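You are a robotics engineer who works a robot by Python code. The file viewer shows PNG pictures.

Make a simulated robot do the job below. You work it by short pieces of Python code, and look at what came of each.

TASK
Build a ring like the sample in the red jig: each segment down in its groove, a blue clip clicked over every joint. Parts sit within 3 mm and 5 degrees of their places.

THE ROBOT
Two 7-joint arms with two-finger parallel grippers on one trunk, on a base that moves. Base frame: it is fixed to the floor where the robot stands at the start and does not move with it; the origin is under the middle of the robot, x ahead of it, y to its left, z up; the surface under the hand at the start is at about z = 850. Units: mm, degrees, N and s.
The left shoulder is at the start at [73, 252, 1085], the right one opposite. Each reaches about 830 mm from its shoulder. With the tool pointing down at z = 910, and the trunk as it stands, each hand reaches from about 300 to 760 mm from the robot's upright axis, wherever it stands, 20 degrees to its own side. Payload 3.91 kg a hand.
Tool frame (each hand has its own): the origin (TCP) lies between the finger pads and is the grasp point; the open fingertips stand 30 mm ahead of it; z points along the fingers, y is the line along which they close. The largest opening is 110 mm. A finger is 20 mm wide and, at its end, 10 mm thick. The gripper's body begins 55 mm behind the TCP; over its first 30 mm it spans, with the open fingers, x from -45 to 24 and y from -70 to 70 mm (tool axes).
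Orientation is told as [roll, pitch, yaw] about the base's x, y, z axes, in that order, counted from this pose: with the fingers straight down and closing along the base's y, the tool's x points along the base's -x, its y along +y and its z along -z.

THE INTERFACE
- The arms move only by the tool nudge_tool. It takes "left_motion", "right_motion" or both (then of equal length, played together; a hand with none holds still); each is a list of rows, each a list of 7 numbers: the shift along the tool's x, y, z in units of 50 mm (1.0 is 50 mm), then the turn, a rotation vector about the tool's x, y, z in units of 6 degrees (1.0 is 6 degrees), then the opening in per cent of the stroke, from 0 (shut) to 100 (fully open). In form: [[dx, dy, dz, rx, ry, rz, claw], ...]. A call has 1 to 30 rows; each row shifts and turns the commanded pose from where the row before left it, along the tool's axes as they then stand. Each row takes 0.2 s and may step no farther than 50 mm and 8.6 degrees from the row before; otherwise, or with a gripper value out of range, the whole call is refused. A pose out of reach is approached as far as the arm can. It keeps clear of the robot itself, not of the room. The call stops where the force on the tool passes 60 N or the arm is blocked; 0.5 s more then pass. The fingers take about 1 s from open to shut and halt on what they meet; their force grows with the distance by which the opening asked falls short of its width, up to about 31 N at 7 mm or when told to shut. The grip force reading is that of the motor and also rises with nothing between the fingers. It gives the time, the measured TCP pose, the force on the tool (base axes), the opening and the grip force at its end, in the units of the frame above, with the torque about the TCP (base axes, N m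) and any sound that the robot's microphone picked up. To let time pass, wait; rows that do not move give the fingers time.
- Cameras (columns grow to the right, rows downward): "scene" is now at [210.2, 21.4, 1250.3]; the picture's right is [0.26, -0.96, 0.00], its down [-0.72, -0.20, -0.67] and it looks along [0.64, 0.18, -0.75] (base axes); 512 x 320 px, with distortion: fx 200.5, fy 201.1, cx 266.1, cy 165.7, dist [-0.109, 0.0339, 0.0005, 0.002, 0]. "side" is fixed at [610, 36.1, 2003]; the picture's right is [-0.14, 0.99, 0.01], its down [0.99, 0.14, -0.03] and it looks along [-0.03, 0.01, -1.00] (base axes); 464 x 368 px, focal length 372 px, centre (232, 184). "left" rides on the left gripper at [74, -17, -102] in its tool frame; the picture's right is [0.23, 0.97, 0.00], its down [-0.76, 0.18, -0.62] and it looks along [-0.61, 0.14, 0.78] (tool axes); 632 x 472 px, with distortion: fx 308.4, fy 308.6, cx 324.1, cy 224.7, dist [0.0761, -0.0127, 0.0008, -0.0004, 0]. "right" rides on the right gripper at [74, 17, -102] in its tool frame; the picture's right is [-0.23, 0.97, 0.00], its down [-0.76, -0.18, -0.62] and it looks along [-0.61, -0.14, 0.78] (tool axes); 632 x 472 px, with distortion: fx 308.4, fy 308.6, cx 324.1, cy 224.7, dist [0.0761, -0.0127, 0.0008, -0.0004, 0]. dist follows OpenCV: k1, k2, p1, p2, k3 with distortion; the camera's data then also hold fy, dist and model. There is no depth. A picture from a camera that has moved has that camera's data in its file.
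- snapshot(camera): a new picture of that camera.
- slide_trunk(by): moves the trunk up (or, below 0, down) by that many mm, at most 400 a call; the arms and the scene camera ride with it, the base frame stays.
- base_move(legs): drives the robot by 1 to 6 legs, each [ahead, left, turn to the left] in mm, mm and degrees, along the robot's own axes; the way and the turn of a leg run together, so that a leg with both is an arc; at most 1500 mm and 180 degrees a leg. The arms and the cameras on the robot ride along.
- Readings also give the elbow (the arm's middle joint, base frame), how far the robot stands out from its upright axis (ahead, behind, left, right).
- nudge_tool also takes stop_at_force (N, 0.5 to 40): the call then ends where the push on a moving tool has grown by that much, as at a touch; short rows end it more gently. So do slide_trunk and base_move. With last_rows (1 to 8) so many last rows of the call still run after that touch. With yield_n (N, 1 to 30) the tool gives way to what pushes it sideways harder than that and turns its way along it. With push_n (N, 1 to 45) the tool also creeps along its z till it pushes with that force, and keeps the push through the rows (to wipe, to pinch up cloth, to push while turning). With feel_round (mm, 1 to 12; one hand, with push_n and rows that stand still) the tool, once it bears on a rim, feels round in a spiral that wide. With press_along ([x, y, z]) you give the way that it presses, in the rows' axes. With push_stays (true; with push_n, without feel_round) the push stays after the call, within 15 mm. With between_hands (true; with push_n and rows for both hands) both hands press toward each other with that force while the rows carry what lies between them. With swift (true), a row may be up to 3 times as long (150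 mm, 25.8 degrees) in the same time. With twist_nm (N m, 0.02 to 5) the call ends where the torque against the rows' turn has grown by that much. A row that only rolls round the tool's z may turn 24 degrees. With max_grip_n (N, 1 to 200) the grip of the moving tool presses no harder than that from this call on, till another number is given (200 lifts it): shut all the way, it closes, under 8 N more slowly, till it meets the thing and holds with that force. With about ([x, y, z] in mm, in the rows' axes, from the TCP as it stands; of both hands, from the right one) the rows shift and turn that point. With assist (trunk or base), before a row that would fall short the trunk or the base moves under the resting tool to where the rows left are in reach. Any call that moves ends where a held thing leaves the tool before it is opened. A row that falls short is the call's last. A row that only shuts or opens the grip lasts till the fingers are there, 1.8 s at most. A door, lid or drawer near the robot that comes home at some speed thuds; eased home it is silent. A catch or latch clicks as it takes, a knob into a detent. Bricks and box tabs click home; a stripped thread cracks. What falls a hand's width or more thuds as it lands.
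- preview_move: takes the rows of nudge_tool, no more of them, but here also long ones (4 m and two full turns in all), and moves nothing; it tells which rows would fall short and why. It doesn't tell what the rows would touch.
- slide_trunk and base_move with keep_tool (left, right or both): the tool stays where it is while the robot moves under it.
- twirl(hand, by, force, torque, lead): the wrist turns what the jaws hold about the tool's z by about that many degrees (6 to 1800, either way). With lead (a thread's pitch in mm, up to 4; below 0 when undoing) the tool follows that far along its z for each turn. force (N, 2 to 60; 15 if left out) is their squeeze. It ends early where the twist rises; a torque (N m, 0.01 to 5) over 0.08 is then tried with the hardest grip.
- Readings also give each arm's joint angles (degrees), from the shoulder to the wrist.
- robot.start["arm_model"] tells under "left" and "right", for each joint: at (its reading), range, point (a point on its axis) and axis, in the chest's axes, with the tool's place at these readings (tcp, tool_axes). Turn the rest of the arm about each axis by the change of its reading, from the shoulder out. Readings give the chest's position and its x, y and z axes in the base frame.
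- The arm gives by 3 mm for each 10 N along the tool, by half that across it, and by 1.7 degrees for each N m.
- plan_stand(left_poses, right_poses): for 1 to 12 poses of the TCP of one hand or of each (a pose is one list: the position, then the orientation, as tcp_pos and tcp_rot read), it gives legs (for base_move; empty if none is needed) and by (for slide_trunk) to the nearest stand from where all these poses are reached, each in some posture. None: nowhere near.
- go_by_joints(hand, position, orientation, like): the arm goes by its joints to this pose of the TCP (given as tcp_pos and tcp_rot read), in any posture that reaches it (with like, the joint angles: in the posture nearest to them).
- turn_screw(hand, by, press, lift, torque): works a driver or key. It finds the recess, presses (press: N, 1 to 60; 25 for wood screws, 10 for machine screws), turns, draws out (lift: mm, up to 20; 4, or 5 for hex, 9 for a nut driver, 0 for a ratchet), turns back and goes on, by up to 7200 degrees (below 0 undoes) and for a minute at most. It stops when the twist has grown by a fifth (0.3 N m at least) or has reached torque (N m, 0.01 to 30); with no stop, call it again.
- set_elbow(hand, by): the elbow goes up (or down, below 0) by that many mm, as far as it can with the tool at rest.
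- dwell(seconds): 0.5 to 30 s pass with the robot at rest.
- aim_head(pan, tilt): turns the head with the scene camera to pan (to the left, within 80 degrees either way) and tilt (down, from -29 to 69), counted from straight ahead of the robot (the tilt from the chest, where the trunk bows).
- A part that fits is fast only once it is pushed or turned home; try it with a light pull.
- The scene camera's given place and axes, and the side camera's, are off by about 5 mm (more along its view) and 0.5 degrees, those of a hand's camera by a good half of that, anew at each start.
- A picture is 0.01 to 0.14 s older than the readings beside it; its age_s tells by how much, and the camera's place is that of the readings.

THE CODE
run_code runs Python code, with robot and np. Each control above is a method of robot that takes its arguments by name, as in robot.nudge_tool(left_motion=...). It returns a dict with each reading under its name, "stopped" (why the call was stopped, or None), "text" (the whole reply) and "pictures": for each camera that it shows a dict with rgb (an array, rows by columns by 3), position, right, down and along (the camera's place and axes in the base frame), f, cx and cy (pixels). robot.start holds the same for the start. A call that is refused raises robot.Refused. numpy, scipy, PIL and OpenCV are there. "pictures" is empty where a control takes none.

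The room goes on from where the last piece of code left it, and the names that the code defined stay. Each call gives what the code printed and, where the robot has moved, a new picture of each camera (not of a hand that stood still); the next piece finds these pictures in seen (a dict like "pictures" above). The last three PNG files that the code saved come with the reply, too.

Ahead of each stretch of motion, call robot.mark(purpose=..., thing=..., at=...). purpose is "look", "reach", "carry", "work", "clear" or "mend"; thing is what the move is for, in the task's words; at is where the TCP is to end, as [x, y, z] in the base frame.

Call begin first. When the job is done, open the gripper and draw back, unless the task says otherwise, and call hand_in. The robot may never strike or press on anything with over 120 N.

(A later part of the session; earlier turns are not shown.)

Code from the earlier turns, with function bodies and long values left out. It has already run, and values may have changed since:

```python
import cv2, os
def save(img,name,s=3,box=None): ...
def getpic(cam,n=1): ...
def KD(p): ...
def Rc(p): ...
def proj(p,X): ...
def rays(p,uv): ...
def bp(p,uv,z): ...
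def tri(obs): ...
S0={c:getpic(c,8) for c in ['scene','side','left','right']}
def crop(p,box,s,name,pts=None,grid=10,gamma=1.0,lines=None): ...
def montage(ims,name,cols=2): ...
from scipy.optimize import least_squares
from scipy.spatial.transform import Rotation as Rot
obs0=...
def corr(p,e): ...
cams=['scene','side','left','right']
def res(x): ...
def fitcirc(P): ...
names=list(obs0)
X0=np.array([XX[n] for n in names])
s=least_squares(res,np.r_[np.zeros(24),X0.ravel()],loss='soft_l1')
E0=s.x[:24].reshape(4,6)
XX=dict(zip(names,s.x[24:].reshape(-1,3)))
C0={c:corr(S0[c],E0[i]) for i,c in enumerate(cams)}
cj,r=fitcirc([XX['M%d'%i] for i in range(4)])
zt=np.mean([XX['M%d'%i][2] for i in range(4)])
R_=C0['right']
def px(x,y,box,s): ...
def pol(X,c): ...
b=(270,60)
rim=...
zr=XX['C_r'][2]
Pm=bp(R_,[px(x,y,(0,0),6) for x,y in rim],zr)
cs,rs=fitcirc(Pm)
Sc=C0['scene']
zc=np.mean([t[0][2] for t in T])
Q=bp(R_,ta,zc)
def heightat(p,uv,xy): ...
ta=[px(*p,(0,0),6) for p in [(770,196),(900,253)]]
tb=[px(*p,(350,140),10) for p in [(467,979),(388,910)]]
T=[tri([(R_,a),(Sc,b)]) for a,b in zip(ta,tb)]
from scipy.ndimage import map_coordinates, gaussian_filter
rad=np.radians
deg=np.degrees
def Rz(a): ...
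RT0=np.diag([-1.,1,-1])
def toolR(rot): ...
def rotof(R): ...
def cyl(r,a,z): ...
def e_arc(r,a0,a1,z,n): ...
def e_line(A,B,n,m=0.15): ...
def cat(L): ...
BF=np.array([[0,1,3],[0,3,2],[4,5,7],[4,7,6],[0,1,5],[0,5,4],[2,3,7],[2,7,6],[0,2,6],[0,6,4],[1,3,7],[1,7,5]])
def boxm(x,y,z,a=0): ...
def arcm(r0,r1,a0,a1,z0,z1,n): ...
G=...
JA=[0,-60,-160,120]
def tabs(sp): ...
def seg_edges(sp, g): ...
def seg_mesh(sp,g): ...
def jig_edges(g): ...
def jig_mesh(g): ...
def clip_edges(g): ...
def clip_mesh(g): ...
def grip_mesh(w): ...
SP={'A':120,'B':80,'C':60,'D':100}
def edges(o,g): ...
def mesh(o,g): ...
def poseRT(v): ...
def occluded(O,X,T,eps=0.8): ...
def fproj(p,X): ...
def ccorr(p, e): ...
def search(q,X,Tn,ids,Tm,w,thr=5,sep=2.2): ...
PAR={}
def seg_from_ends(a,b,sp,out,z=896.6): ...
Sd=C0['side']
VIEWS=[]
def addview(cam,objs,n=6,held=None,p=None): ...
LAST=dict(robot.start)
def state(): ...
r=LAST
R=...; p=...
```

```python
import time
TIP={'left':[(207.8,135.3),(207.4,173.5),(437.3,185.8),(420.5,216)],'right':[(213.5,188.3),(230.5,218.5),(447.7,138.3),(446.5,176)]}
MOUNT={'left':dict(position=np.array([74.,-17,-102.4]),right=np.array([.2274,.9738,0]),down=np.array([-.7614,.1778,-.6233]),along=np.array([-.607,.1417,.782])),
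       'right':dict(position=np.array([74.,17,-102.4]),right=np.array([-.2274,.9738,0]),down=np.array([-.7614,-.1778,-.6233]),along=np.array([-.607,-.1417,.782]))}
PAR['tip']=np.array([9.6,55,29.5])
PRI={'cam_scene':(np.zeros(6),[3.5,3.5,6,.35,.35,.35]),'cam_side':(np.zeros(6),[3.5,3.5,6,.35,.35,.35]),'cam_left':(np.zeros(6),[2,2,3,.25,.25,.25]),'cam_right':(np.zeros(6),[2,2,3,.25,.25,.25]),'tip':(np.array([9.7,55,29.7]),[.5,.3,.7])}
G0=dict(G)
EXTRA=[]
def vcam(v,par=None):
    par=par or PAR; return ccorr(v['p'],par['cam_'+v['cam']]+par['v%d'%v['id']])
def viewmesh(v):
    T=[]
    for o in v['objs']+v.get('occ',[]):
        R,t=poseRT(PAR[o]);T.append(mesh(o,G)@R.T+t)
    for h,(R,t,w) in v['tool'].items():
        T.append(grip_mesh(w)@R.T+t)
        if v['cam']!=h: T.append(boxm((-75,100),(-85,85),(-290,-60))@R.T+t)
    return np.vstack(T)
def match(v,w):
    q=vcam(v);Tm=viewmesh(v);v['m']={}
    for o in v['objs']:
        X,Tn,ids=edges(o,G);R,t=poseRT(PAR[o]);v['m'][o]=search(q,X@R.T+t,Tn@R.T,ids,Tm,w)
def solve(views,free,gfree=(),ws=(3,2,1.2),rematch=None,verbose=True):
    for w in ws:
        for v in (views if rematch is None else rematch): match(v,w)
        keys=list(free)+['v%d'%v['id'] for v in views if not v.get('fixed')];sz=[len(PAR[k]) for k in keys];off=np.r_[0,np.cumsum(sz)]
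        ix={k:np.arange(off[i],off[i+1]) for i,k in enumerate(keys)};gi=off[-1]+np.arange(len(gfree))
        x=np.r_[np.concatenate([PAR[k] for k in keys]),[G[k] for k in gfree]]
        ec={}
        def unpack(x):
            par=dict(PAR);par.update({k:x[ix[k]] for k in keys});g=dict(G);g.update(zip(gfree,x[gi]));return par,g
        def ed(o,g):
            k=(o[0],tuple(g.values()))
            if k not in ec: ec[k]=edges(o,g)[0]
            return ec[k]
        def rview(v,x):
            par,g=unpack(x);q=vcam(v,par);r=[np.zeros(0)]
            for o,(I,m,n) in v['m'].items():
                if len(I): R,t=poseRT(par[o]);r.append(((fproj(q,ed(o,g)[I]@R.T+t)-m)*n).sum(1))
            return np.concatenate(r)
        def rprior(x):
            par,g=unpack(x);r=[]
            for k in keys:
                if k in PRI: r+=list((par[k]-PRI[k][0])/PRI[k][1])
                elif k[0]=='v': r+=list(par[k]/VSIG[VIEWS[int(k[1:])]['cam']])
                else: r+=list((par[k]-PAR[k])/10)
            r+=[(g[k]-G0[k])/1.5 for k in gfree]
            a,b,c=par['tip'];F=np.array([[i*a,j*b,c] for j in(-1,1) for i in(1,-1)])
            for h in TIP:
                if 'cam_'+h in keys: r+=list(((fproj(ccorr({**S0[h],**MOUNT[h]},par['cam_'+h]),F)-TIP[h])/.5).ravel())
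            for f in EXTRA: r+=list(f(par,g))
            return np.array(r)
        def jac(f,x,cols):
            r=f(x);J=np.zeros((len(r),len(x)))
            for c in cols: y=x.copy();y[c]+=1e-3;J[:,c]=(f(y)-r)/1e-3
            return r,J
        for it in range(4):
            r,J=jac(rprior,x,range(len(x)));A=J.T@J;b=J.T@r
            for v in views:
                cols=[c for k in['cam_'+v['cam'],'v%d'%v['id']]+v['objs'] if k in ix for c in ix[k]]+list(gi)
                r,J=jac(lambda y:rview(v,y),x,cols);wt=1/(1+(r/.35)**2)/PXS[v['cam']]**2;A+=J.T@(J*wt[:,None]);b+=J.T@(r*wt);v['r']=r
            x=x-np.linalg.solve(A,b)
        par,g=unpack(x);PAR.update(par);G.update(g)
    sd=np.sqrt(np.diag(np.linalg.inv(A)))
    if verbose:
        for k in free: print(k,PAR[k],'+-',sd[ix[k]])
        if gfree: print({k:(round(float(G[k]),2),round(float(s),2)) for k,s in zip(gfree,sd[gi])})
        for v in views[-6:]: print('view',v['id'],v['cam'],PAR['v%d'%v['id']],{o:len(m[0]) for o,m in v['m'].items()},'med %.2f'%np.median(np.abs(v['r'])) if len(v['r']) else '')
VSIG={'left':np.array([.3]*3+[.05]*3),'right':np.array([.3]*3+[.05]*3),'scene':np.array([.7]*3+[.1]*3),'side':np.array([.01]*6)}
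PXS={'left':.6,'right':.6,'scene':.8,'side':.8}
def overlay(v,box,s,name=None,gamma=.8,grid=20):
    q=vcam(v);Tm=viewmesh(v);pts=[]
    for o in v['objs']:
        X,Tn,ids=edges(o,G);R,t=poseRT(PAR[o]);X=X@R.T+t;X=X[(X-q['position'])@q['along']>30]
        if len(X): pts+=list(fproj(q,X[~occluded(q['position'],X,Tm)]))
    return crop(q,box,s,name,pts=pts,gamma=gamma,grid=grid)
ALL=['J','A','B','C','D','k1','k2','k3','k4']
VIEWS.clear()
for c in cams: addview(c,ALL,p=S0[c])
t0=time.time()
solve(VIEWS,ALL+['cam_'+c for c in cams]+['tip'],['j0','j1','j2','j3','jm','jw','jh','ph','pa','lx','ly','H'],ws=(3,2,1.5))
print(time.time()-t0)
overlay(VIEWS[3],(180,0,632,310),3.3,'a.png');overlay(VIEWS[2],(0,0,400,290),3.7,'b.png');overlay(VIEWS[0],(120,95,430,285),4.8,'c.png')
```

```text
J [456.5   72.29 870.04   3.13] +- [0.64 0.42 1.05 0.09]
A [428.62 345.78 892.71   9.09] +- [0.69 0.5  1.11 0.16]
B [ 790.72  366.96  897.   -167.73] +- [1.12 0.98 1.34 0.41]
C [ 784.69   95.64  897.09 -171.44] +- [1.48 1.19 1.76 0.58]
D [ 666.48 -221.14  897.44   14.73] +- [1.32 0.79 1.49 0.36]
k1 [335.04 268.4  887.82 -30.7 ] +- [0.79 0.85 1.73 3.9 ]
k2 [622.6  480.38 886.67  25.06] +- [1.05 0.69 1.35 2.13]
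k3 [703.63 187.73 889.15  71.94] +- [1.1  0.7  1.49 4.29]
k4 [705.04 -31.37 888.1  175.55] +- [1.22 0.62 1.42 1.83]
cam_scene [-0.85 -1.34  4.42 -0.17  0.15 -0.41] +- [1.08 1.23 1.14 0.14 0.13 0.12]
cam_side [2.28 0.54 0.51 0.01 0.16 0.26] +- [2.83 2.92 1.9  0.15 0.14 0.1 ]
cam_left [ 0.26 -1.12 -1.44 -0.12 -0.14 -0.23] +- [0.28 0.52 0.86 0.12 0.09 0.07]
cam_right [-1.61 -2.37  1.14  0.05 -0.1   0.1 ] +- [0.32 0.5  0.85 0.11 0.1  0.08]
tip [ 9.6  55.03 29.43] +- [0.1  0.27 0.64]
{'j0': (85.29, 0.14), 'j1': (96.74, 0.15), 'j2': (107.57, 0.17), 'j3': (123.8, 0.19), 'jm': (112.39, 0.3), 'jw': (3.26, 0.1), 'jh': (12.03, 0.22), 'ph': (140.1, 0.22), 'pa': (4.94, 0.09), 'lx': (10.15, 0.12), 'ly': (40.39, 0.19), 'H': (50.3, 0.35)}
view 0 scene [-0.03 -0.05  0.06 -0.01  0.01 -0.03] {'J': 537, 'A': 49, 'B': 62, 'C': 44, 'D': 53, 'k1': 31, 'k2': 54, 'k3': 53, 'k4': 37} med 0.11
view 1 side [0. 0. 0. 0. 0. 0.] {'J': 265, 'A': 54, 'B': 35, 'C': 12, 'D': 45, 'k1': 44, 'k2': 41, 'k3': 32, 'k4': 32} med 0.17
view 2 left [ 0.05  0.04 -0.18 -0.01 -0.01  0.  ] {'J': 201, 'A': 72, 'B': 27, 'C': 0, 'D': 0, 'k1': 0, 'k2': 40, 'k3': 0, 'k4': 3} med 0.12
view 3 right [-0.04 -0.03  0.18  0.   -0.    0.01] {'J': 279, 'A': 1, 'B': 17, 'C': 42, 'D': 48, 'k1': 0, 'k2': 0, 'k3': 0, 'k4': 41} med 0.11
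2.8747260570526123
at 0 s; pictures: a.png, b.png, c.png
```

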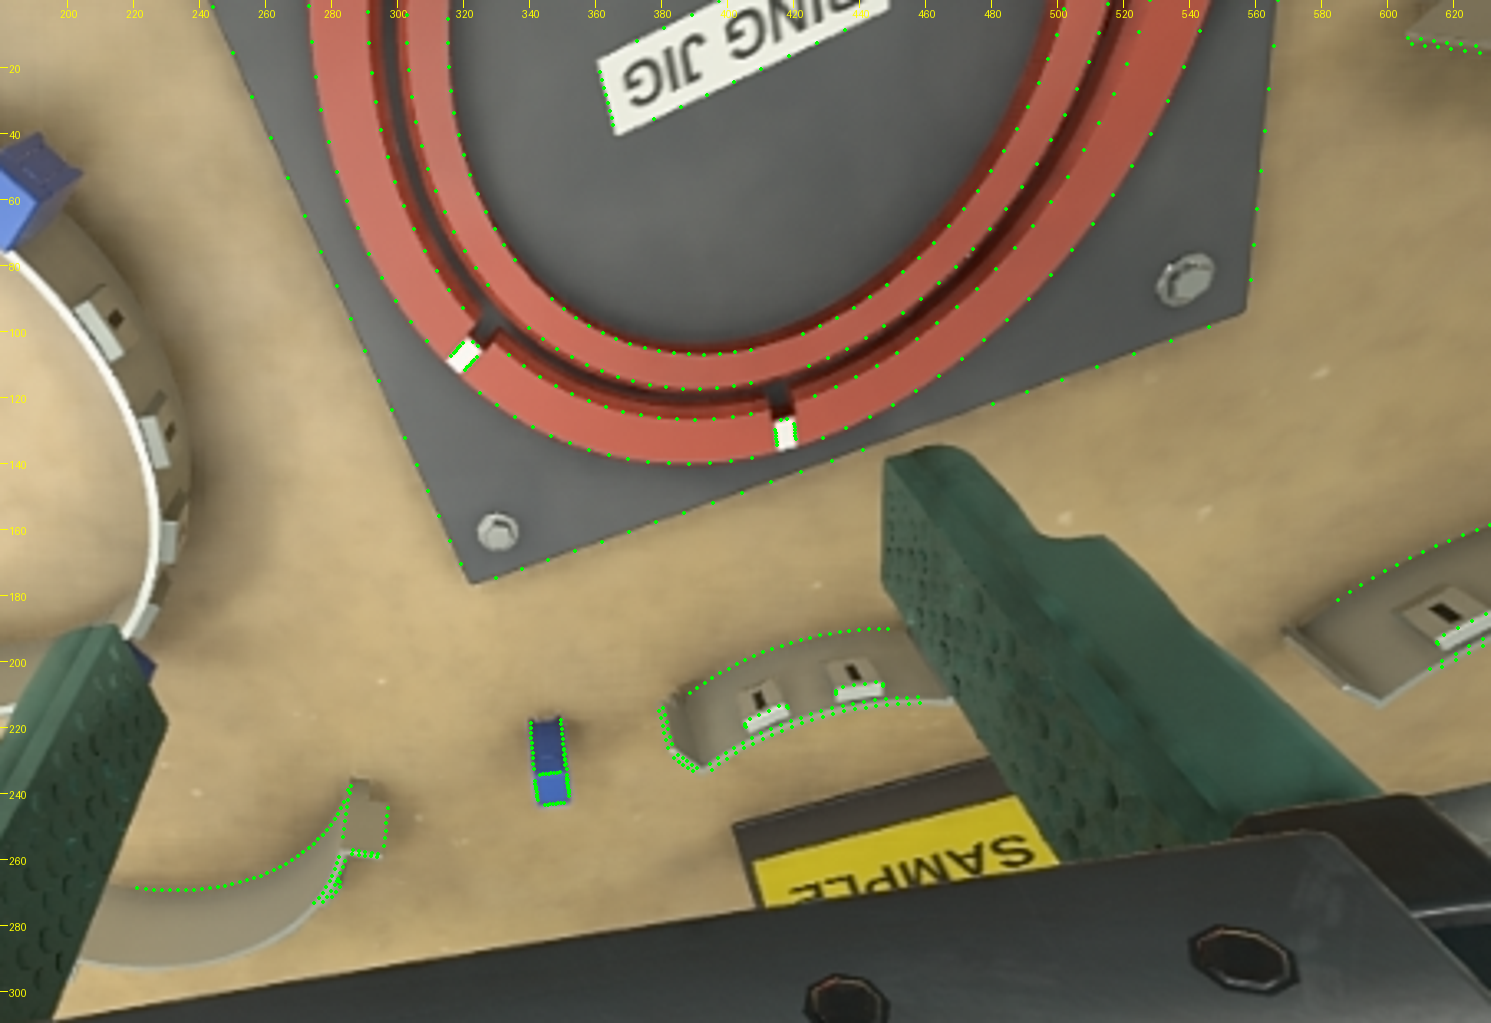

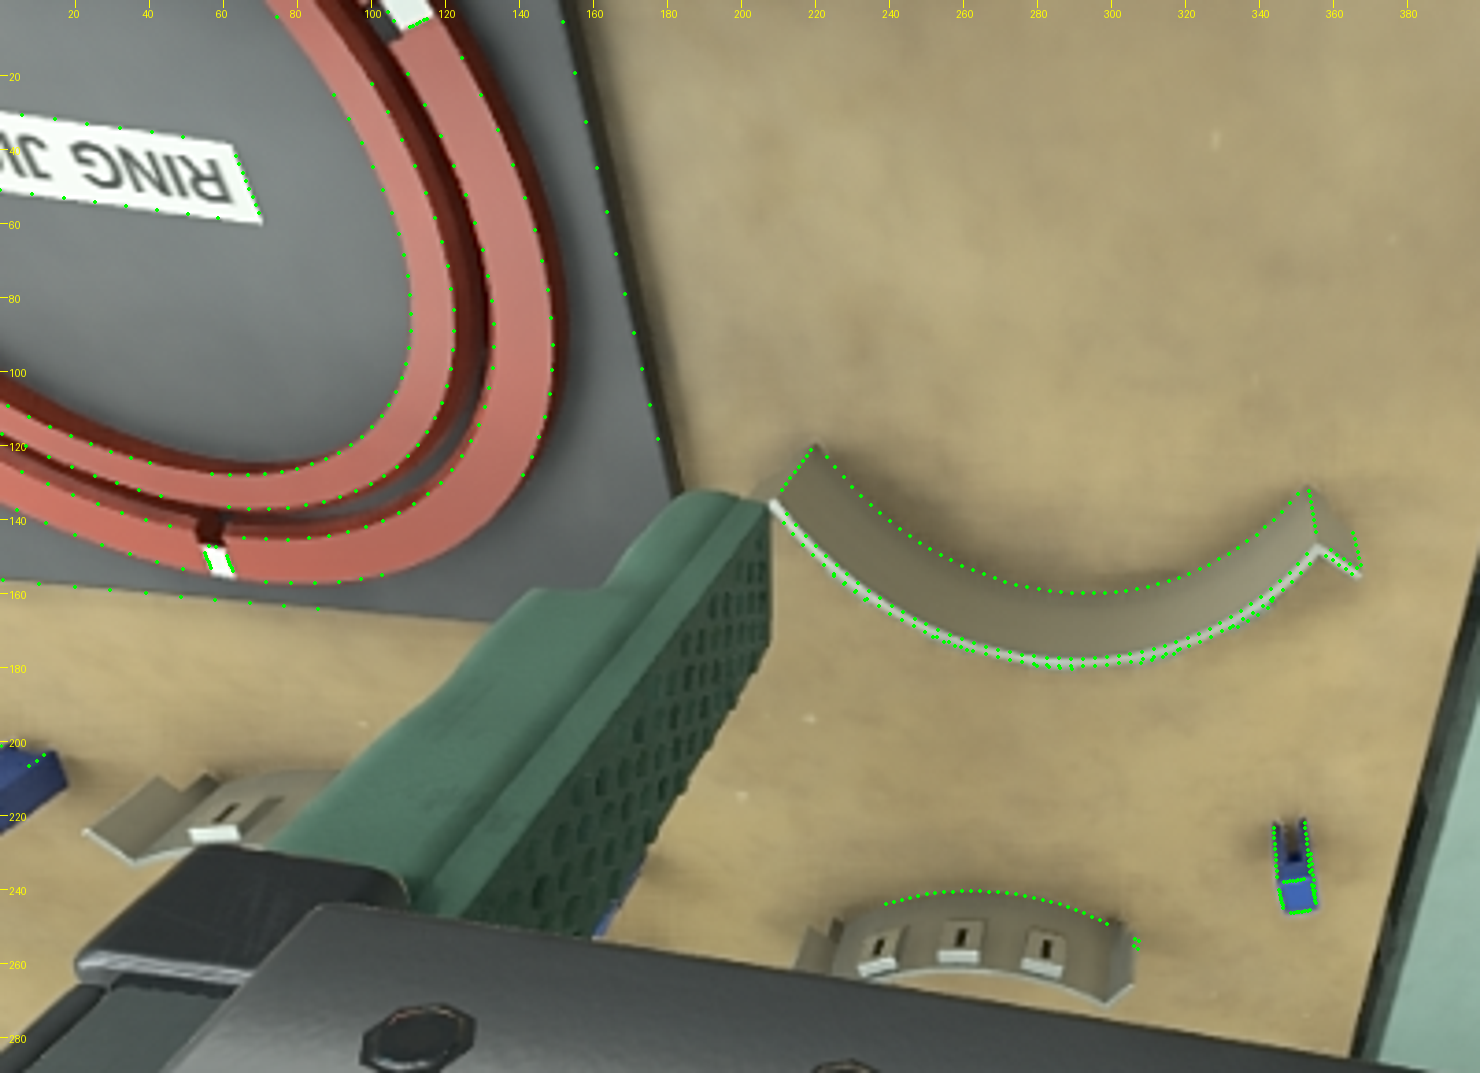

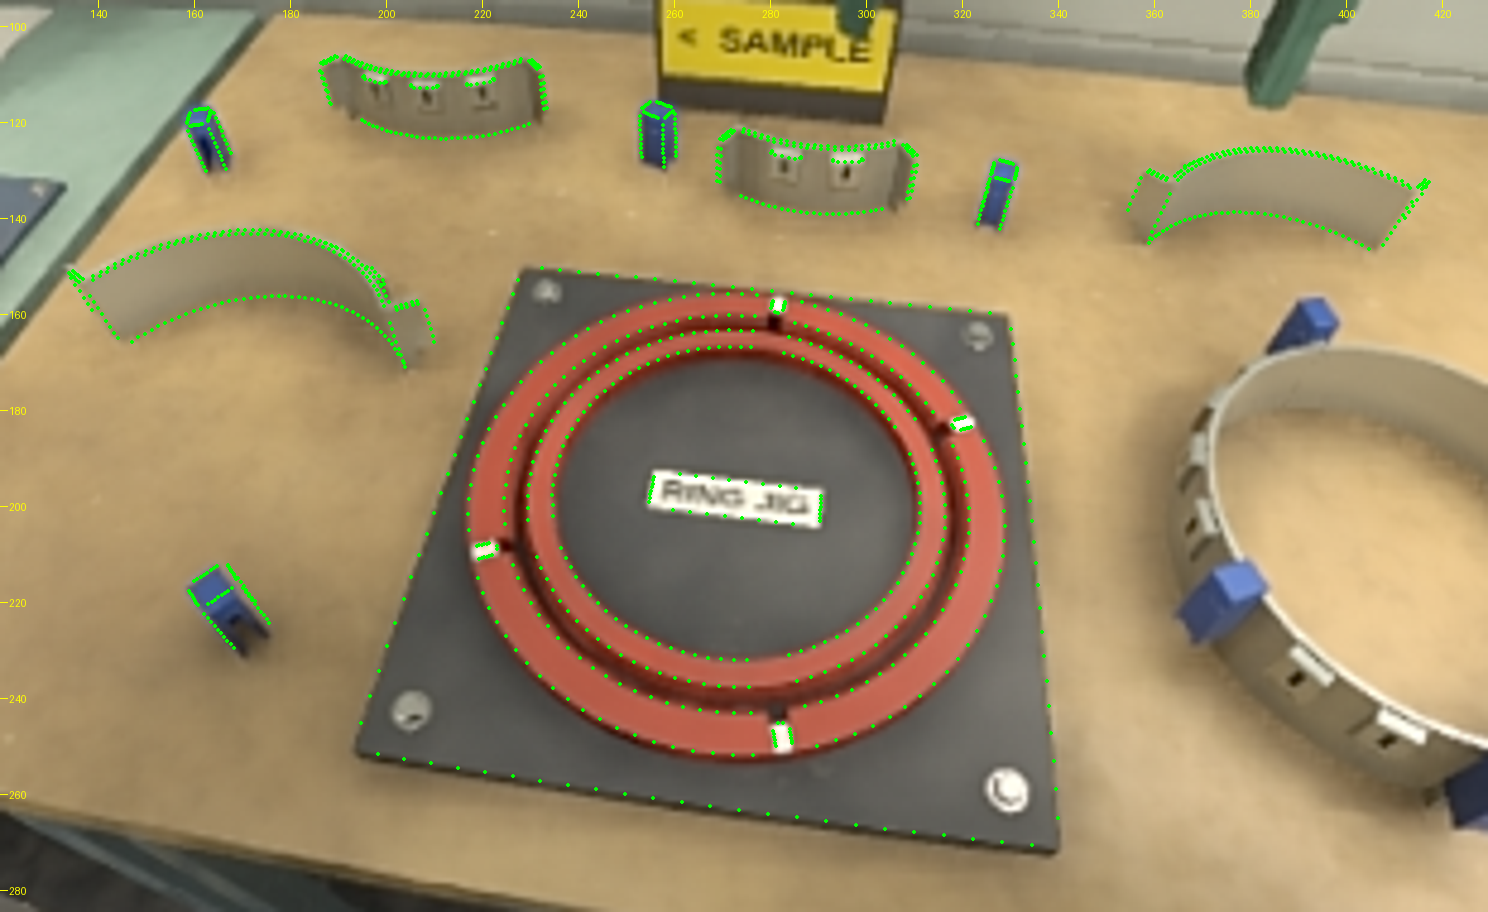

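```python
def wrap(a): return (a+180)%360-180
def segpose(v,a,side,z,r=105.): 
    th=v[3]+a;return [*(v[:2]+r*np.array([np.cos(rad(th)),np.sin(rad(th))])).round(1).tolist(),z,0,0,round(float(wrap(th+side*90)),1)]
MID={'A':60,'B':160,'C':-30,'D':-110}
def tgt(o): J=PAR['J'];return np.array([J[0],J[1],J[2]-G['jh']+G['H'],J[3]+MID[o]])
def cur(h): return toolR(LAST[h+'_tcp_rot']),np.array(LAST[h+'_tcp_pos'],float)
def longrows(h,poses):
    R,p=cur(h);yaw=LAST[h+'_tcp_rot'][2];rows=[]
    for q in poses:
        dy=q[5]-yaw;n=max(1,int(np.ceil(abs(dy)/60)));p0=p.copy()
        for i in range(1,n+1):
            R2=toolR([0,0,yaw+dy*i/n]);p2=p0+(np.array(q[:3])-p0)*i/n
            rows.append([*(R.T@(p2-p)/50),*(Rot.from_matrix(R.T@R2).as_rotvec(degrees=True)/6),40]);R,p=R2,p2
        yaw=q[5]
    return np.array(rows).tolist()
for o,h in[('A','left'),('B','left'),('C','left'),('C','right'),('D','right')]:
    for side in(-1,1):
        a=segpose(PAR[o],0,side,901);b=segpose(tgt(o),0,side,912);b[5]=a[5]+wrap(b[5]-a[5])
        r=robot.preview_move(**{h+'_motion':longrows(h,[a,b])})
        print(o,h,a,b,'\n   ',r['text'])
```

```text
A left [532.3, 362.4, 901, 0, 0, -80.9] [504.0, 166.0, 912, 0, 0, -26.900000000000006] 
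    every row is in reach
A left [532.3, 362.4, 901, 0, 0, 99.1] [504.0, 166.0, 912, 0, 0, 153.1] 
    left hand would fall short: row 3 (row 3: joint 2, 7 at its end (1 is at the shoulder); short by 89.0 mm and 24.0 degrees; another posture of the arm reaches the last pose; with assist the robot looks for a place from which the rows are in reach)
B left [688.1, 344.6, 901, 0, 0, 102.3] [356.0, 102.8, 912, 0, 0, 73.10000000000001] 
    left hand would fall short: row 2 (row 2: joint 2 at its end (1 is at the shoulder); short by 25.0 mm and 7.0 degrees; another posture of the arm reaches the last pose; with assist the robot looks for a place from which the rows are in reach)
B left [688.1, 344.6, 901, 0, 0, -77.7] [356.0, 102.8, 912, 0, 0, -106.89999999999999] 
    left hand would fall short: row 2 (row 2: joint 2 at its end (1 is at the shoulder); short by 24.0 mm and 5.0 degrees; another posture of the arm reaches the last pose; with assist the robot looks for a place from which the rows are in reach)
C left [680.9, 80.0, 901, 0, 0, 98.6] [550.2, 24.8, 912, 0, 0, 243.1] 
    left hand would fall short: row 2, 3, 4, 5 (row 2: joint 2 at its end (1 is at the shoulder); short by 176.0 mm and 36.0 degrees; the last pose is in reach with the trunk moved by 50.0 mm; with assist the robot looks for a place from which the rows are in reach)
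C left [680.9, 80.0, 901, 0, 0, -81.4] [550.2, 24.8, 912, 0, 0, 63.099999999999994] 
    left hand would fall short: row 2, 3, 4, 5 (row 2: joint 2 at its end (1 is at the shoulder); short by 178.0 mm and 30.0 degrees; the last pose is in reach with the trunk moved by 50.0 mm; with assist the robot looks for a place from which the rows are in reach)
C right [680.9, 80.0, 901, 0, 0, 98.6] [550.2, 24.8, 912, 0, 0, 243.1] 
    right hand would fall short: row 2, 3, 4, 5 (row 2: joint 7 at its end (1 is at the shoulder); short by 152.0 mm and 48.0 degrees; another posture of the arm reaches the last pose; with assist the robot looks for a place from which the rows are in reach)
C right [680.9, 80.0, 901, 0, 0, -81.4] [550.2, 24.8, 912, 0, 0, 63.099999999999994] 
    right hand would fall short: row 2, 3, 4, 5 (row 2: the arm would meet the robot's body; short by 94.0 mm and 24.0 degrees; another posture of the arm reaches the last pose; with assist the robot looks for a place from which the rows are in reach)
D right [768.0, -194.4, 901, 0, 0, -75.3] [426.0, -28.2, 912, 0, 0, -196.90000000000003] 
    right hand would fall short: row 2, 3 (row 2: the arm is stretched; short by 88.0 mm and 16.0 degrees; another posture of the arm reaches the last pose; with assist the robot looks for a place from which the rows are in reach)
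D right [768.0, -194.4, 901, 0, 0, 104.7] [426.0, -28.2, 912, 0, 0, -16.89999999999999] 
    right hand would fall short: row 1, 2, 3, 4 (row 1: joint 7 at its end (1 is at the shoulder); short by 28.0 mm and 8.0 degrees; another posture of the arm reaches the last pose; with assist the robot looks for a place from which the rows are in reach)
at 0 s; pictures: scene, side
```

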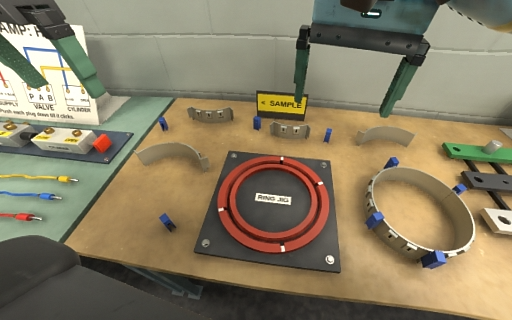

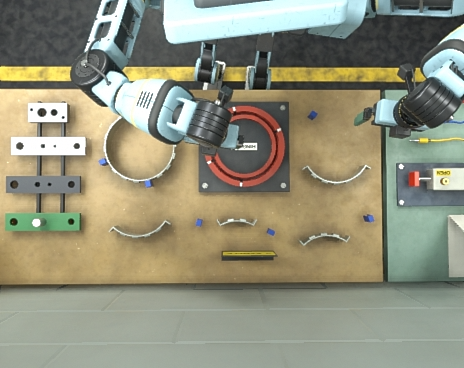

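```python
crop(S0['side'],(60,0,464,130),3.7,'a.png',gamma=.6,grid=20)
crop(S0['side'],(180,20,290,110),11,'b.png',gamma=.6)
crop(S0['scene'],(0,200,512,320),3,'c.png',gamma=.5,grid=20)
print(bp(C0['side'],[(100,89),(232,89.5),(380,90)],848))
for z in(0,300,500,700): print(z,bp(C0['side'],[(208,45),(208,88),(260,52),(260,88)],z))
Lp=[];Rp=[]
for o,side in[('A',-1),('B',1)]: Lp+=[segpose(PAR[o],0,side,901),segpose(tgt(o),0,side,912)]
for o,side in[('C',1),('D',1)]: Rp+=[segpose(PAR[o],0,side,901),segpose(tgt(o),0,side,912)]
r=robot.plan_stand(left_poses=Lp,right_poses=Rp);print({k:v for k,v in r.items() if k!='pictures'})
```

```text
[[ 342.44 -392.71  848.  ]
 [ 284.97   13.2   848.  ]
 [ 219.41  474.82  848.  ]]
0 [[-175.84 -166.67   -0.  ]
 [  56.93 -133.68   -0.  ]
 [-179.08  118.32    0.  ]
 [  16.32  145.29   -0.  ]]
300 [[ -58.16 -136.24  300.  ]
 [ 139.77 -108.19  300.  ]
 [ -60.92  106.09  300.  ]
 [ 105.24  129.02  300.  ]]
500 [[  20.3  -115.96  500.  ]
 [ 195.    -91.2   500.  ]
 [  17.86   97.94  500.  ]
 [ 164.52  118.18  500.  ]]
700 [[ 98.75 -95.67 700.  ]
 [250.22 -74.21 700.  ]
 [ 96.64  89.78 700.  ]
 [223.8  107.33 700.  ]]
{'stopped': None, 'text': 'legs: [[150.0, 0.0, 0.0], [0.0, 0.0, 15.0]]\nby: 100.0', 'legs': [[150.0, 0.0, 0.0], [0.0, 0.0, 15.0]], 'by': 100.0}
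at 0 s; pictures: scene, side, a.png, b.png, c.png
```

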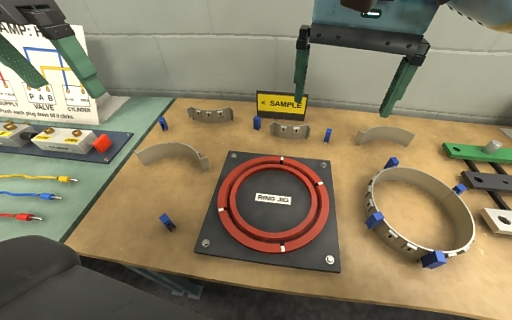

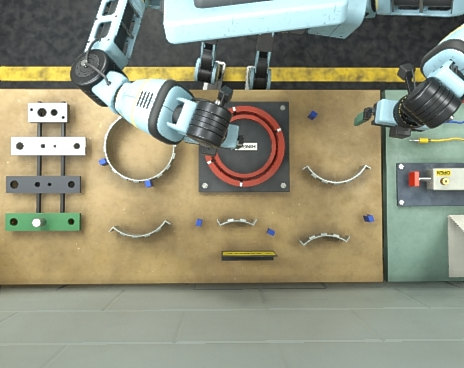

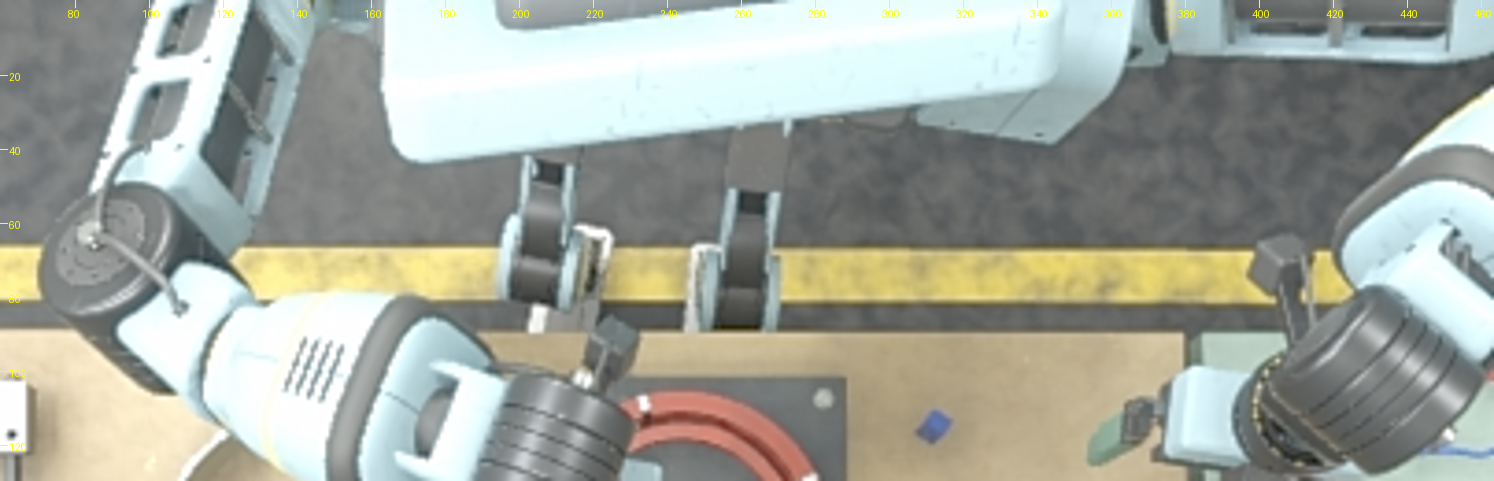

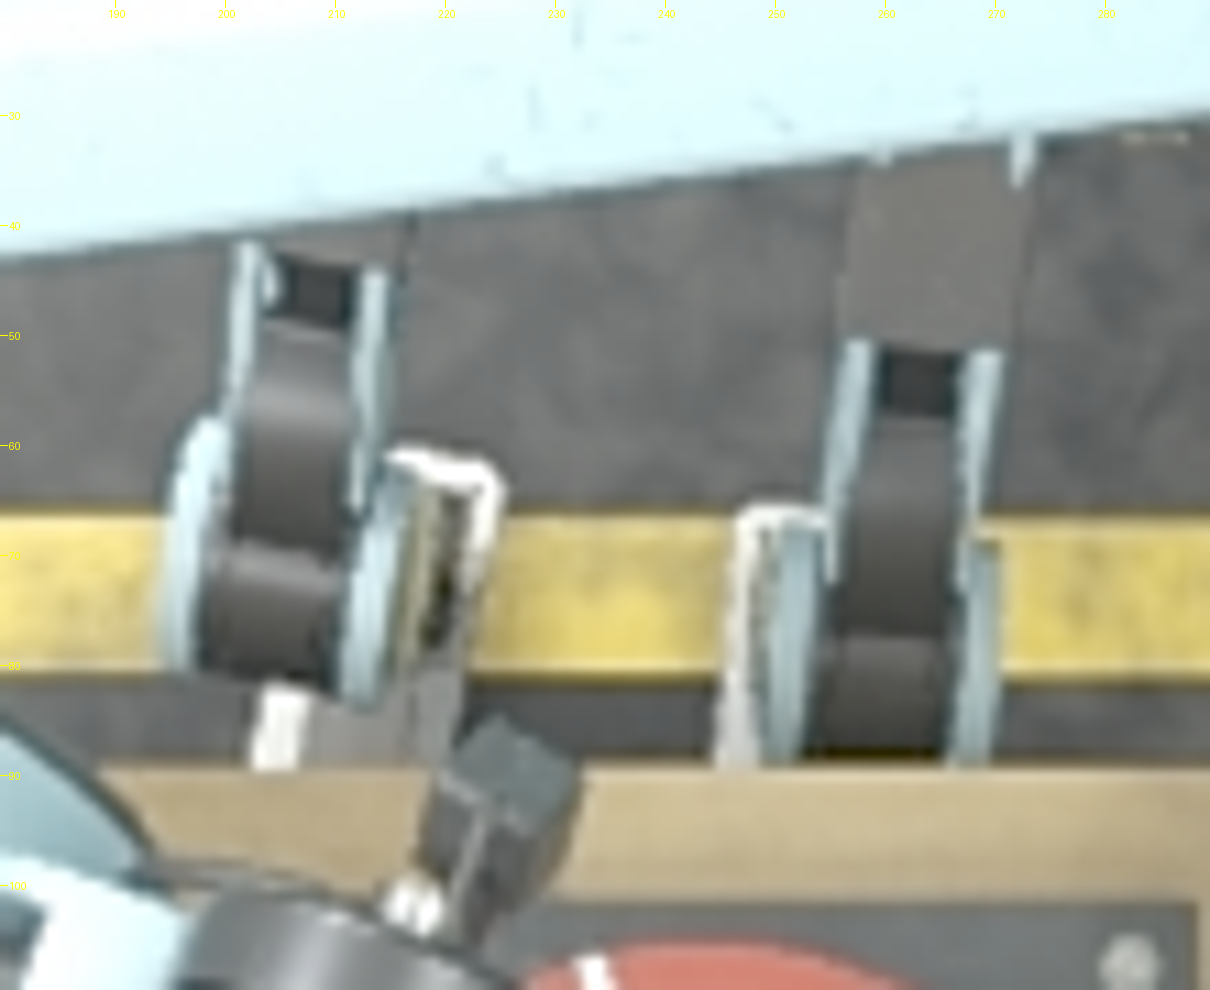

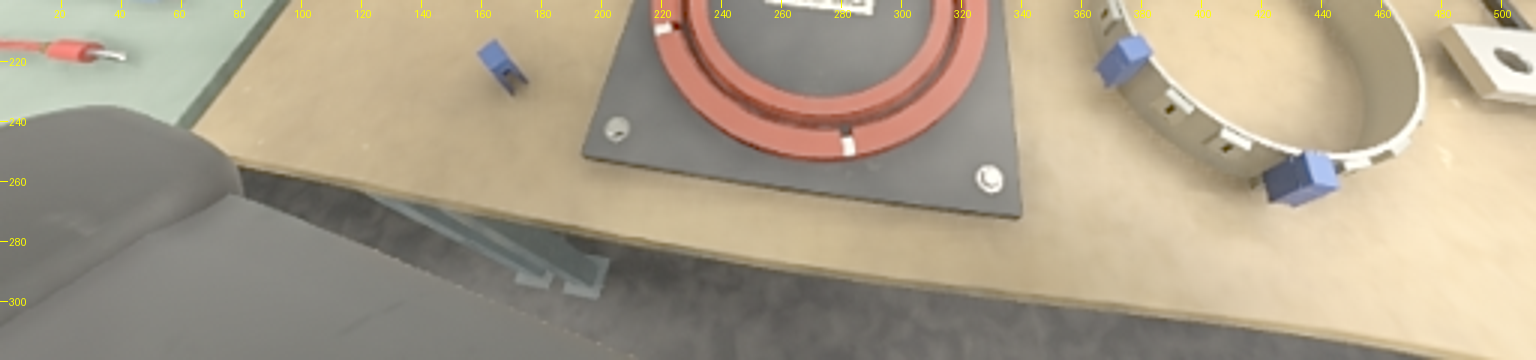

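```python
AM=robot.start['arm_model']
def fk(h,q):
    m=AM[h];R=np.eye(3);t=np.zeros(3);pts=[]
    for i in range(7):
        a=np.array(m['axis'][i]);p=np.array(m['point'][i]);pts.append(R@p+t)
        Ri=Rot.from_rotvec(a/np.linalg.norm(a)*rad(q[i]-m['at'][i])).as_matrix()
        t=R@(p-Ri@p)+t;R=R@Ri
    return R@np.array(m['tool_axes']).T,R@np.array(m['tcp'])+t,np.array(pts)
def chest(st=None):
    Rch=np.array(LAST['chest axes']).T;pc=np.array(LAST['chest position'])
    if st is not None: Rch=Rz(st[2])@Rch;pc=Rz(st[2])@pc+[st[0],st[1],0]
    return Rch,pc
def ik(h,pose,q0,st=None,ez=None):
    Rch,pc=chest(st);Rt=toolR(pose[3:]);lo,hi=np.array(AM[h]['range']).T
    def f(q):
        R,t,P=fk(h,q);e=(Rch@P[3]+pc)[2]
        return np.r_[Rch@t+pc-pose[:3],3*Rot.from_matrix(Rt.T@Rch@R).as_rotvec(degrees=True),.002*(q-q0),0 if ez is None else .03*(e-ez)]
    s=least_squares(f,np.clip(q0,lo+1,hi-1),bounds=(lo,hi));return s.x,np.linalg.norm(s.fun[:6]),Rch@fk(h,s.x)[2][3]+pc
def virt(poses,st):
    out=[]
    for q in poses:
        p=Rz(-st[2])@(np.array(q[:3])-[st[0],st[1],0]);out.append([*p,0,0,q[5]-st[2]])
    return out
def P6(x,y,z,yaw): return [x,y,z,0,0,yaw]
seqR=[P6(768,-194,980,-75),P6(768,-194,901,-75),P6(768,-194,980,-75),P6(426,-28,980,-197),P6(426,-28,912,-197),P6(426,-28,970,-197),P6(681,80,970,-261),P6(681,80,901,-261),P6(550,25,970,-117),P6(550,25,912,-117),P6(705,-31,970,-184),P6(705,-31,905,-184),P6(349,26,985,-157),P6(349,26,938,-157)]
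for st in[(50,0,5),(60,0,5),(80,0,0),(60,30,8),(80,40,8),(100,40,8),(40,20,15)]:
    rows=longrows('right',virt(seqR,st))
    print(st,len(rows),robot.preview_move(right_motion=rows)['text'])
```

```text
(50, 0, 5) 21 every row is in reach
(60, 0, 5) 21 every row is in reach
(80, 0, 0) 21 right hand would fall short: row 11 (row 11: the arm would meet the robot's body; short by 11.0 mm and 3.0 degrees; another posture of the arm reaches the last pose; with assist the robot looks for a place from which the rows are in reach)
(60, 30, 8) 21 every row is in reach
(80, 40, 8) 21 every row is in reach
(100, 40, 8) 21 right hand would fall short: row 20, 21 (row 20: the arm would meet the robot's body; short by 9.0 mm and 1.0 degrees; the last pose is in reach with the trunk moved by 50.0 mm; with assist the robot looks for a place from which the rows are in reach)
(40, 20, 15) 21 every row is in reach
at 0 s; pictures: scene, side
```

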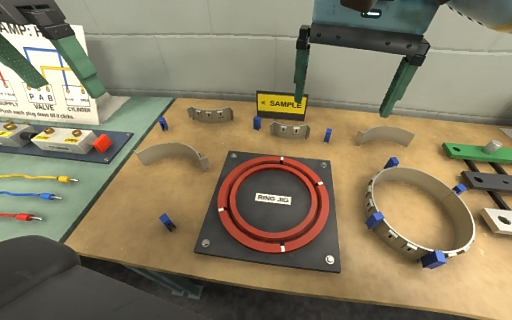

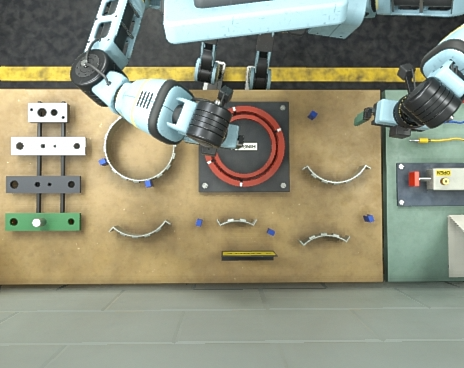

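```python
seqL=[P6(532,362,980,-81),P6(532,362,901,-81),P6(504,166,970,-27),P6(504,166,912,-27),P6(688,345,970,-78),P6(688,345,901,-78),P6(688,345,975,-78),P6(356,103,975,-107),P6(356,103,912,-107),P6(335,268,970,-31),P6(335,268,905,-31),P6(520,-25,985,-57),P6(520,-25,938,-57),P6(622,480,970,25),P6(622,480,905,25),P6(573,79,938,3),P6(703,188,905,-108),P6(393,170,938,-57)]
for st in[(60,10,6),(65,25,8),(75,25,8),(80,40,8)]:
    rows=longrows('left',virt(seqL,st));rr=longrows('right',[P6(550,-330,1050,-75)]);rr+=[[0]*6+[40]]*(len(rows)-len(rr))
    print(st,len(rows),robot.preview_move(left_motion=rows,right_motion=rr)['text'])
st=(70,20,8)
for h,seq in(('left',seqL),('right',seqR)):
    q=np.array(LAST[h+'_joint angles'])
    for p in seq:
        q,e,el=ik(h,p,q,st);print(h,p,q.round(0),round(e,1),el.round(0))
```

```text
(60, 10, 6) 22 left hand would fall short: row 4, 5, 6, 7, 8, 9, 10, 11, 12, 13, 14, 15, 16, 19, 20, 21, 22 (row 4: joint 2 at its end (1 is at the shoulder); short by 10.0 mm and 2.0 degrees; another posture of the arm reaches the last pose; with assist the robot looks for a place from which the rows are in reach)
(65, 25, 8) 22 left hand would fall short: row 4, 5, 6, 7, 8, 9, 10, 11, 12, 13, 14, 15, 16, 19, 20, 21, 22 (row 4: joint 2 at its end (1 is at the shoulder); short by 43.0 mm and 11.0 degrees; another posture of the arm reaches the last pose; with assist the robot looks for a place from which the rows are in reach)
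(75, 25, 8) 22 left hand would fall short: row 4, 5, 6, 7, 8, 9, 10, 11, 12, 13, 14, 15, 16, 19, 20, 21, 22 (row 4: joint 2 at its end (1 is at the shoulder); short by 38.0 mm and 10.0 degrees; another posture of the arm reaches the last pose; with assist the robot looks for a place from which the rows are in reach)
(80, 40, 8) 22 left hand would fall short: row 4, 5, 6, 7, 8, 9, 10, 11, 12, 13, 14, 15, 16, 19, 20, 21, 22 (row 4: joint 2 at its end (1 is at the shoulder); short by 52.0 mm and 14.0 degrees; another posture of the arm reaches the last pose; with assist the robot looks for a place from which the rows are in reach)
left [532, 362, 980, 0, 0, -81] [-17. 136.  47. 104. 116. -74. -44.] 0.0 [ 278.  522. 1241.]
left [532, 362, 901, 0, 0, -81] [-25. 136.  44. 106. 109. -65. -41.] 0.0 [ 299.  523. 1212.]
left [504, 166, 970, 0, 0, -27] [-48. 147.  90. 113. 101. -87.  46.] 17.9 [ 374.  475. 1143.]
left [504, 166, 912, 0, 0, -27] [-57. 147.  90. 115.  92. -86.  47.] 16.8 [ 379.  475. 1098.]
left [688, 345, 970, 0, 0, -78] [-52. 147.  90.  69.  94. -91. -50.] 20.6 [ 377.  475. 1124.]
left [688, 345, 901, 0, 0, -78] [-59. 147.  90.  69.  90. -86. -50.] 17.9 [ 379.  475. 1088.]
left [688, 345, 975, 0, 0, -78] [-51. 147.  90.  69.  94. -91. -50.] 21.0 [ 376.  475. 1126.]
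left [356, 103, 975, 0, 0, -107] [-41. 147.  90. 138. 107. -75. -10.] 41.8 [ 364.  473. 1180.]
left [356, 103, 912, 0, 0, -107] [-56. 147.  90. 140.  92. -79.  -8.] 43.3 [ 379.  475. 1102.]
left [335, 268, 970, 0, 0, -31] [ -66.  127.  116.  144.  108. -106.   54.] 11.8 [ 294.  557. 1073.]
left [335, 268, 905, 0, 0, -31] [-66. 125.  99. 144.  96. -96.  50.] 19.3 [ 284.  563. 1065.]
left [520, -25, 985, 0, 0, -57] [-50. 147.  90. 120.  96. -57.  23.] 146.8 [ 375.  475. 1134.]
left [520, -25, 938, 0, 0, -57] [-57. 147.  90. 121.  88. -57.  24.] 146.3 [ 379.  475. 1095.]
left [622, 480, 970, 0, 0, 25] [-48. 133.  83.  71.  97. -94.  41.] 0.0 [ 319.  534. 1133.]
left [622, 480, 905, 0, 0, 25] [-53. 132.  82.  73.  95. -87.  41.] 0.0 [ 319.  538. 1106.]
left [573, 79, 938, 0, 0, 3] [-55. 147.  90. 110.  92. -69.  73.] 90.3 [ 378.  475. 1106.]
left [703, 188, 905, 0, 0, -108] [-59. 147.  90.  88.  88. -70. -60.] 84.4 [ 379.  475. 1084.]
left [393, 170, 938, 0, 0, -57] [-43. 147.  83. 134. 101. -82.  34.] 0.0 [ 368.  476. 1163.]
right [768, -194, 980, 0, 0, -75] [124.  31. -78.  55. -96. 102. -74.] 0.0 [ 495. -324. 1108.]
right [768, -194, 901, 0, 0, -75] [117.  33. -80.  57. -97.  95. -73.] 0.0 [ 493. -332. 1069.]
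right [768, -194, 980, 0, 0, -75] [124.  31. -78.  55. -96. 102. -74.] 0.0 [ 495. -324. 1108.]
right [426, -28, 980, 0, 0, -197] [141.  32. -93. 130. -72.  85. 122.] 0.0 [ 476. -332. 1187.]
right [426, -28, 912, 0, 0, -197] [ 134.   32. -100.  133.  -83.   80.  124.] 0.0 [ 489. -326. 1150.]
right [426, -28, 970, 0, 0, -197] [140.  32. -94. 131. -74.  85. 122.] 0.0 [ 479. -331. 1180.]
right [681, 80, 970, 0, 0, -261] [ 134.    5. -100.   58.  -74.   89.  141.] 0.0 [ 502. -171. 1155.]
right [681, 80, 901, 0, 0, -261] [ 128.    5. -103.   60.  -78.   83.  142.] 0.0 [ 508. -173. 1121.]
right [550, 25, 970, 0, 0, -117] [132.  23. -90. 102. -80.  92.  23.] 0.0 [ 502. -279. 1145.]
right [550, 25, 912, 0, 0, -117] [127.  24. -94. 103. -85.  87.  24.] 0.0 [ 506. -280. 1116.]
right [705, -31, 970, 0, 0, -184] [131.  21. -95.  68. -81.  93.  59.] 0.0 [ 505. -265. 1140.]
right [705, -31, 905, 0, 0, -184] [126.  21. -97.  70. -84.  87.  60.] 0.0 [ 508. -268. 1109.]
right [349, 26, 985, 0, 0, -157] [140.  17. -86. 133. -70.  84. 100.] 0.0 [ 493. -246. 1196.]
right [349, 26, 938, 0, 0, -157] [136.  16. -93. 135. -78.  81. 102.] 0.0 [ 501. -239. 1170.]
at 0 s; pictures: scene, side
```

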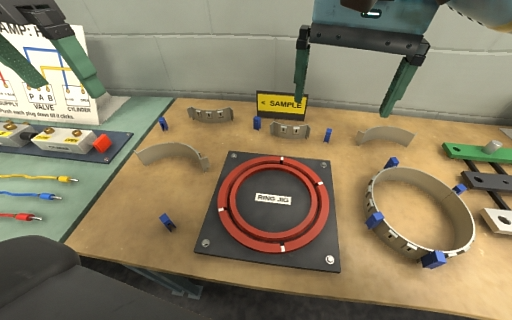

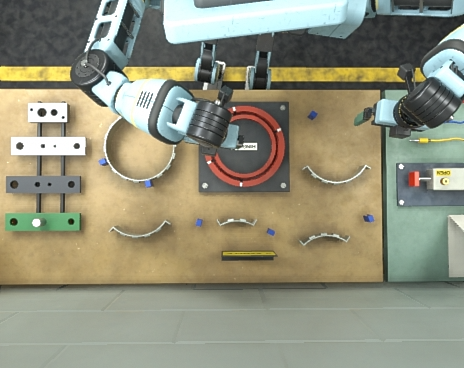

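```python
LOG=[]
def upd(r,show=('left','right')):
    LAST.update({k:v for k,v in r.items() if k!='pictures'});LOG.append({k:(v if k!='pictures' else {c:{a:b for a,b in p.items() if a!='rgb'} for c,p in v.items()}) for k,v in r.items()})
    print('t',r.get('time_s'),'stopped:',r['stopped'],{k:v for k,v in r.items() if k not in robot.start})
    for h in show: print(' ',h,r[h+'_tcp_pos'],r[h+'_tcp_rot'],'F',r[h+'_contact_force'],'T',r[h+'_ft_torque'],'w',r[h+'_width'],'g',r[h+'_grip_force'],'q',r[h+'_joint angles'])
    return r
robot.mark(purpose='reach',thing='ring segment with four tabs',at=[768,-176,901])
r=upd(robot.base_move(legs=[[70,15,8]]))
print(r['text'])
```

```text
t 1.4 stopped: None {}
  left [405.1, 455.8, 1145.5] [0.1, 0.0, 8.0] F [-0.7, 0.3, -0.4] T [-0.03, 0.0, 0.0] w 110.0 g 0.1 q [22.1, 121.7, 33.5, 107.6, 127.2, -99.5, 32.8]
  right [551.0, 77.8, 1126.3] [0.0, 0.0, 8.0] F [-0.2, -0.1, -0.8] T [-0.03, 0.01, -0.04] w 110.2 g 0.1 q [135.4, 8.2, -68.6, 79.7, -78.8, 115.2, -103.2]
time_s: 1.4
left_tcp_pos: [405.1, 455.8, 1145.5]
left_tcp_rot: [0.1, 0.0, 8.0]
left_contact_force: [-0.7, 0.3, -0.4]
left_ft_torque: [-0.03, 0.0, 0.0]
left_width: 110.0
left_grip_force: 0.1
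left_joint angles: [22.1, 121.7, 33.5, 107.6, 127.2, -99.5, 32.8]
left_elbow: [122.3, 557.6, 1267.9]
right_tcp_pos: [551.0, 77.8, 1126.3]
right_tcp_rot: [0.0, 0.0, 8.0]
right_contact_force: [-0.2, -0.1, -0.8]
right_ft_torque: [-0.03, 0.01, -0.04]
right_width: 110.2
right_grip_force: 0.1
right_joint angles: [135.4, 8.2, -68.6, 79.7, -78.8, 115.2, -103.2]
right_elbow: [497.2, -194.7, 1182.4]
trunk travel left (down, up): [-349.0, 165.0]
robot x, y, heading: [66.4, 21.5, 7.9]
stands out: [531.0, 306.0, 607.0, 344.0]
chest position: [125.1, 28.5, 1094.9]
chest axes: [[0.8504, 0.1187, -0.5126], [-0.1385, 0.9904, -0.0005], [0.5076, 0.0714, 0.8586]]
head pan, tilt: [15.3, 48.2]
at 1 s; pictures: scene, right, left, side
```

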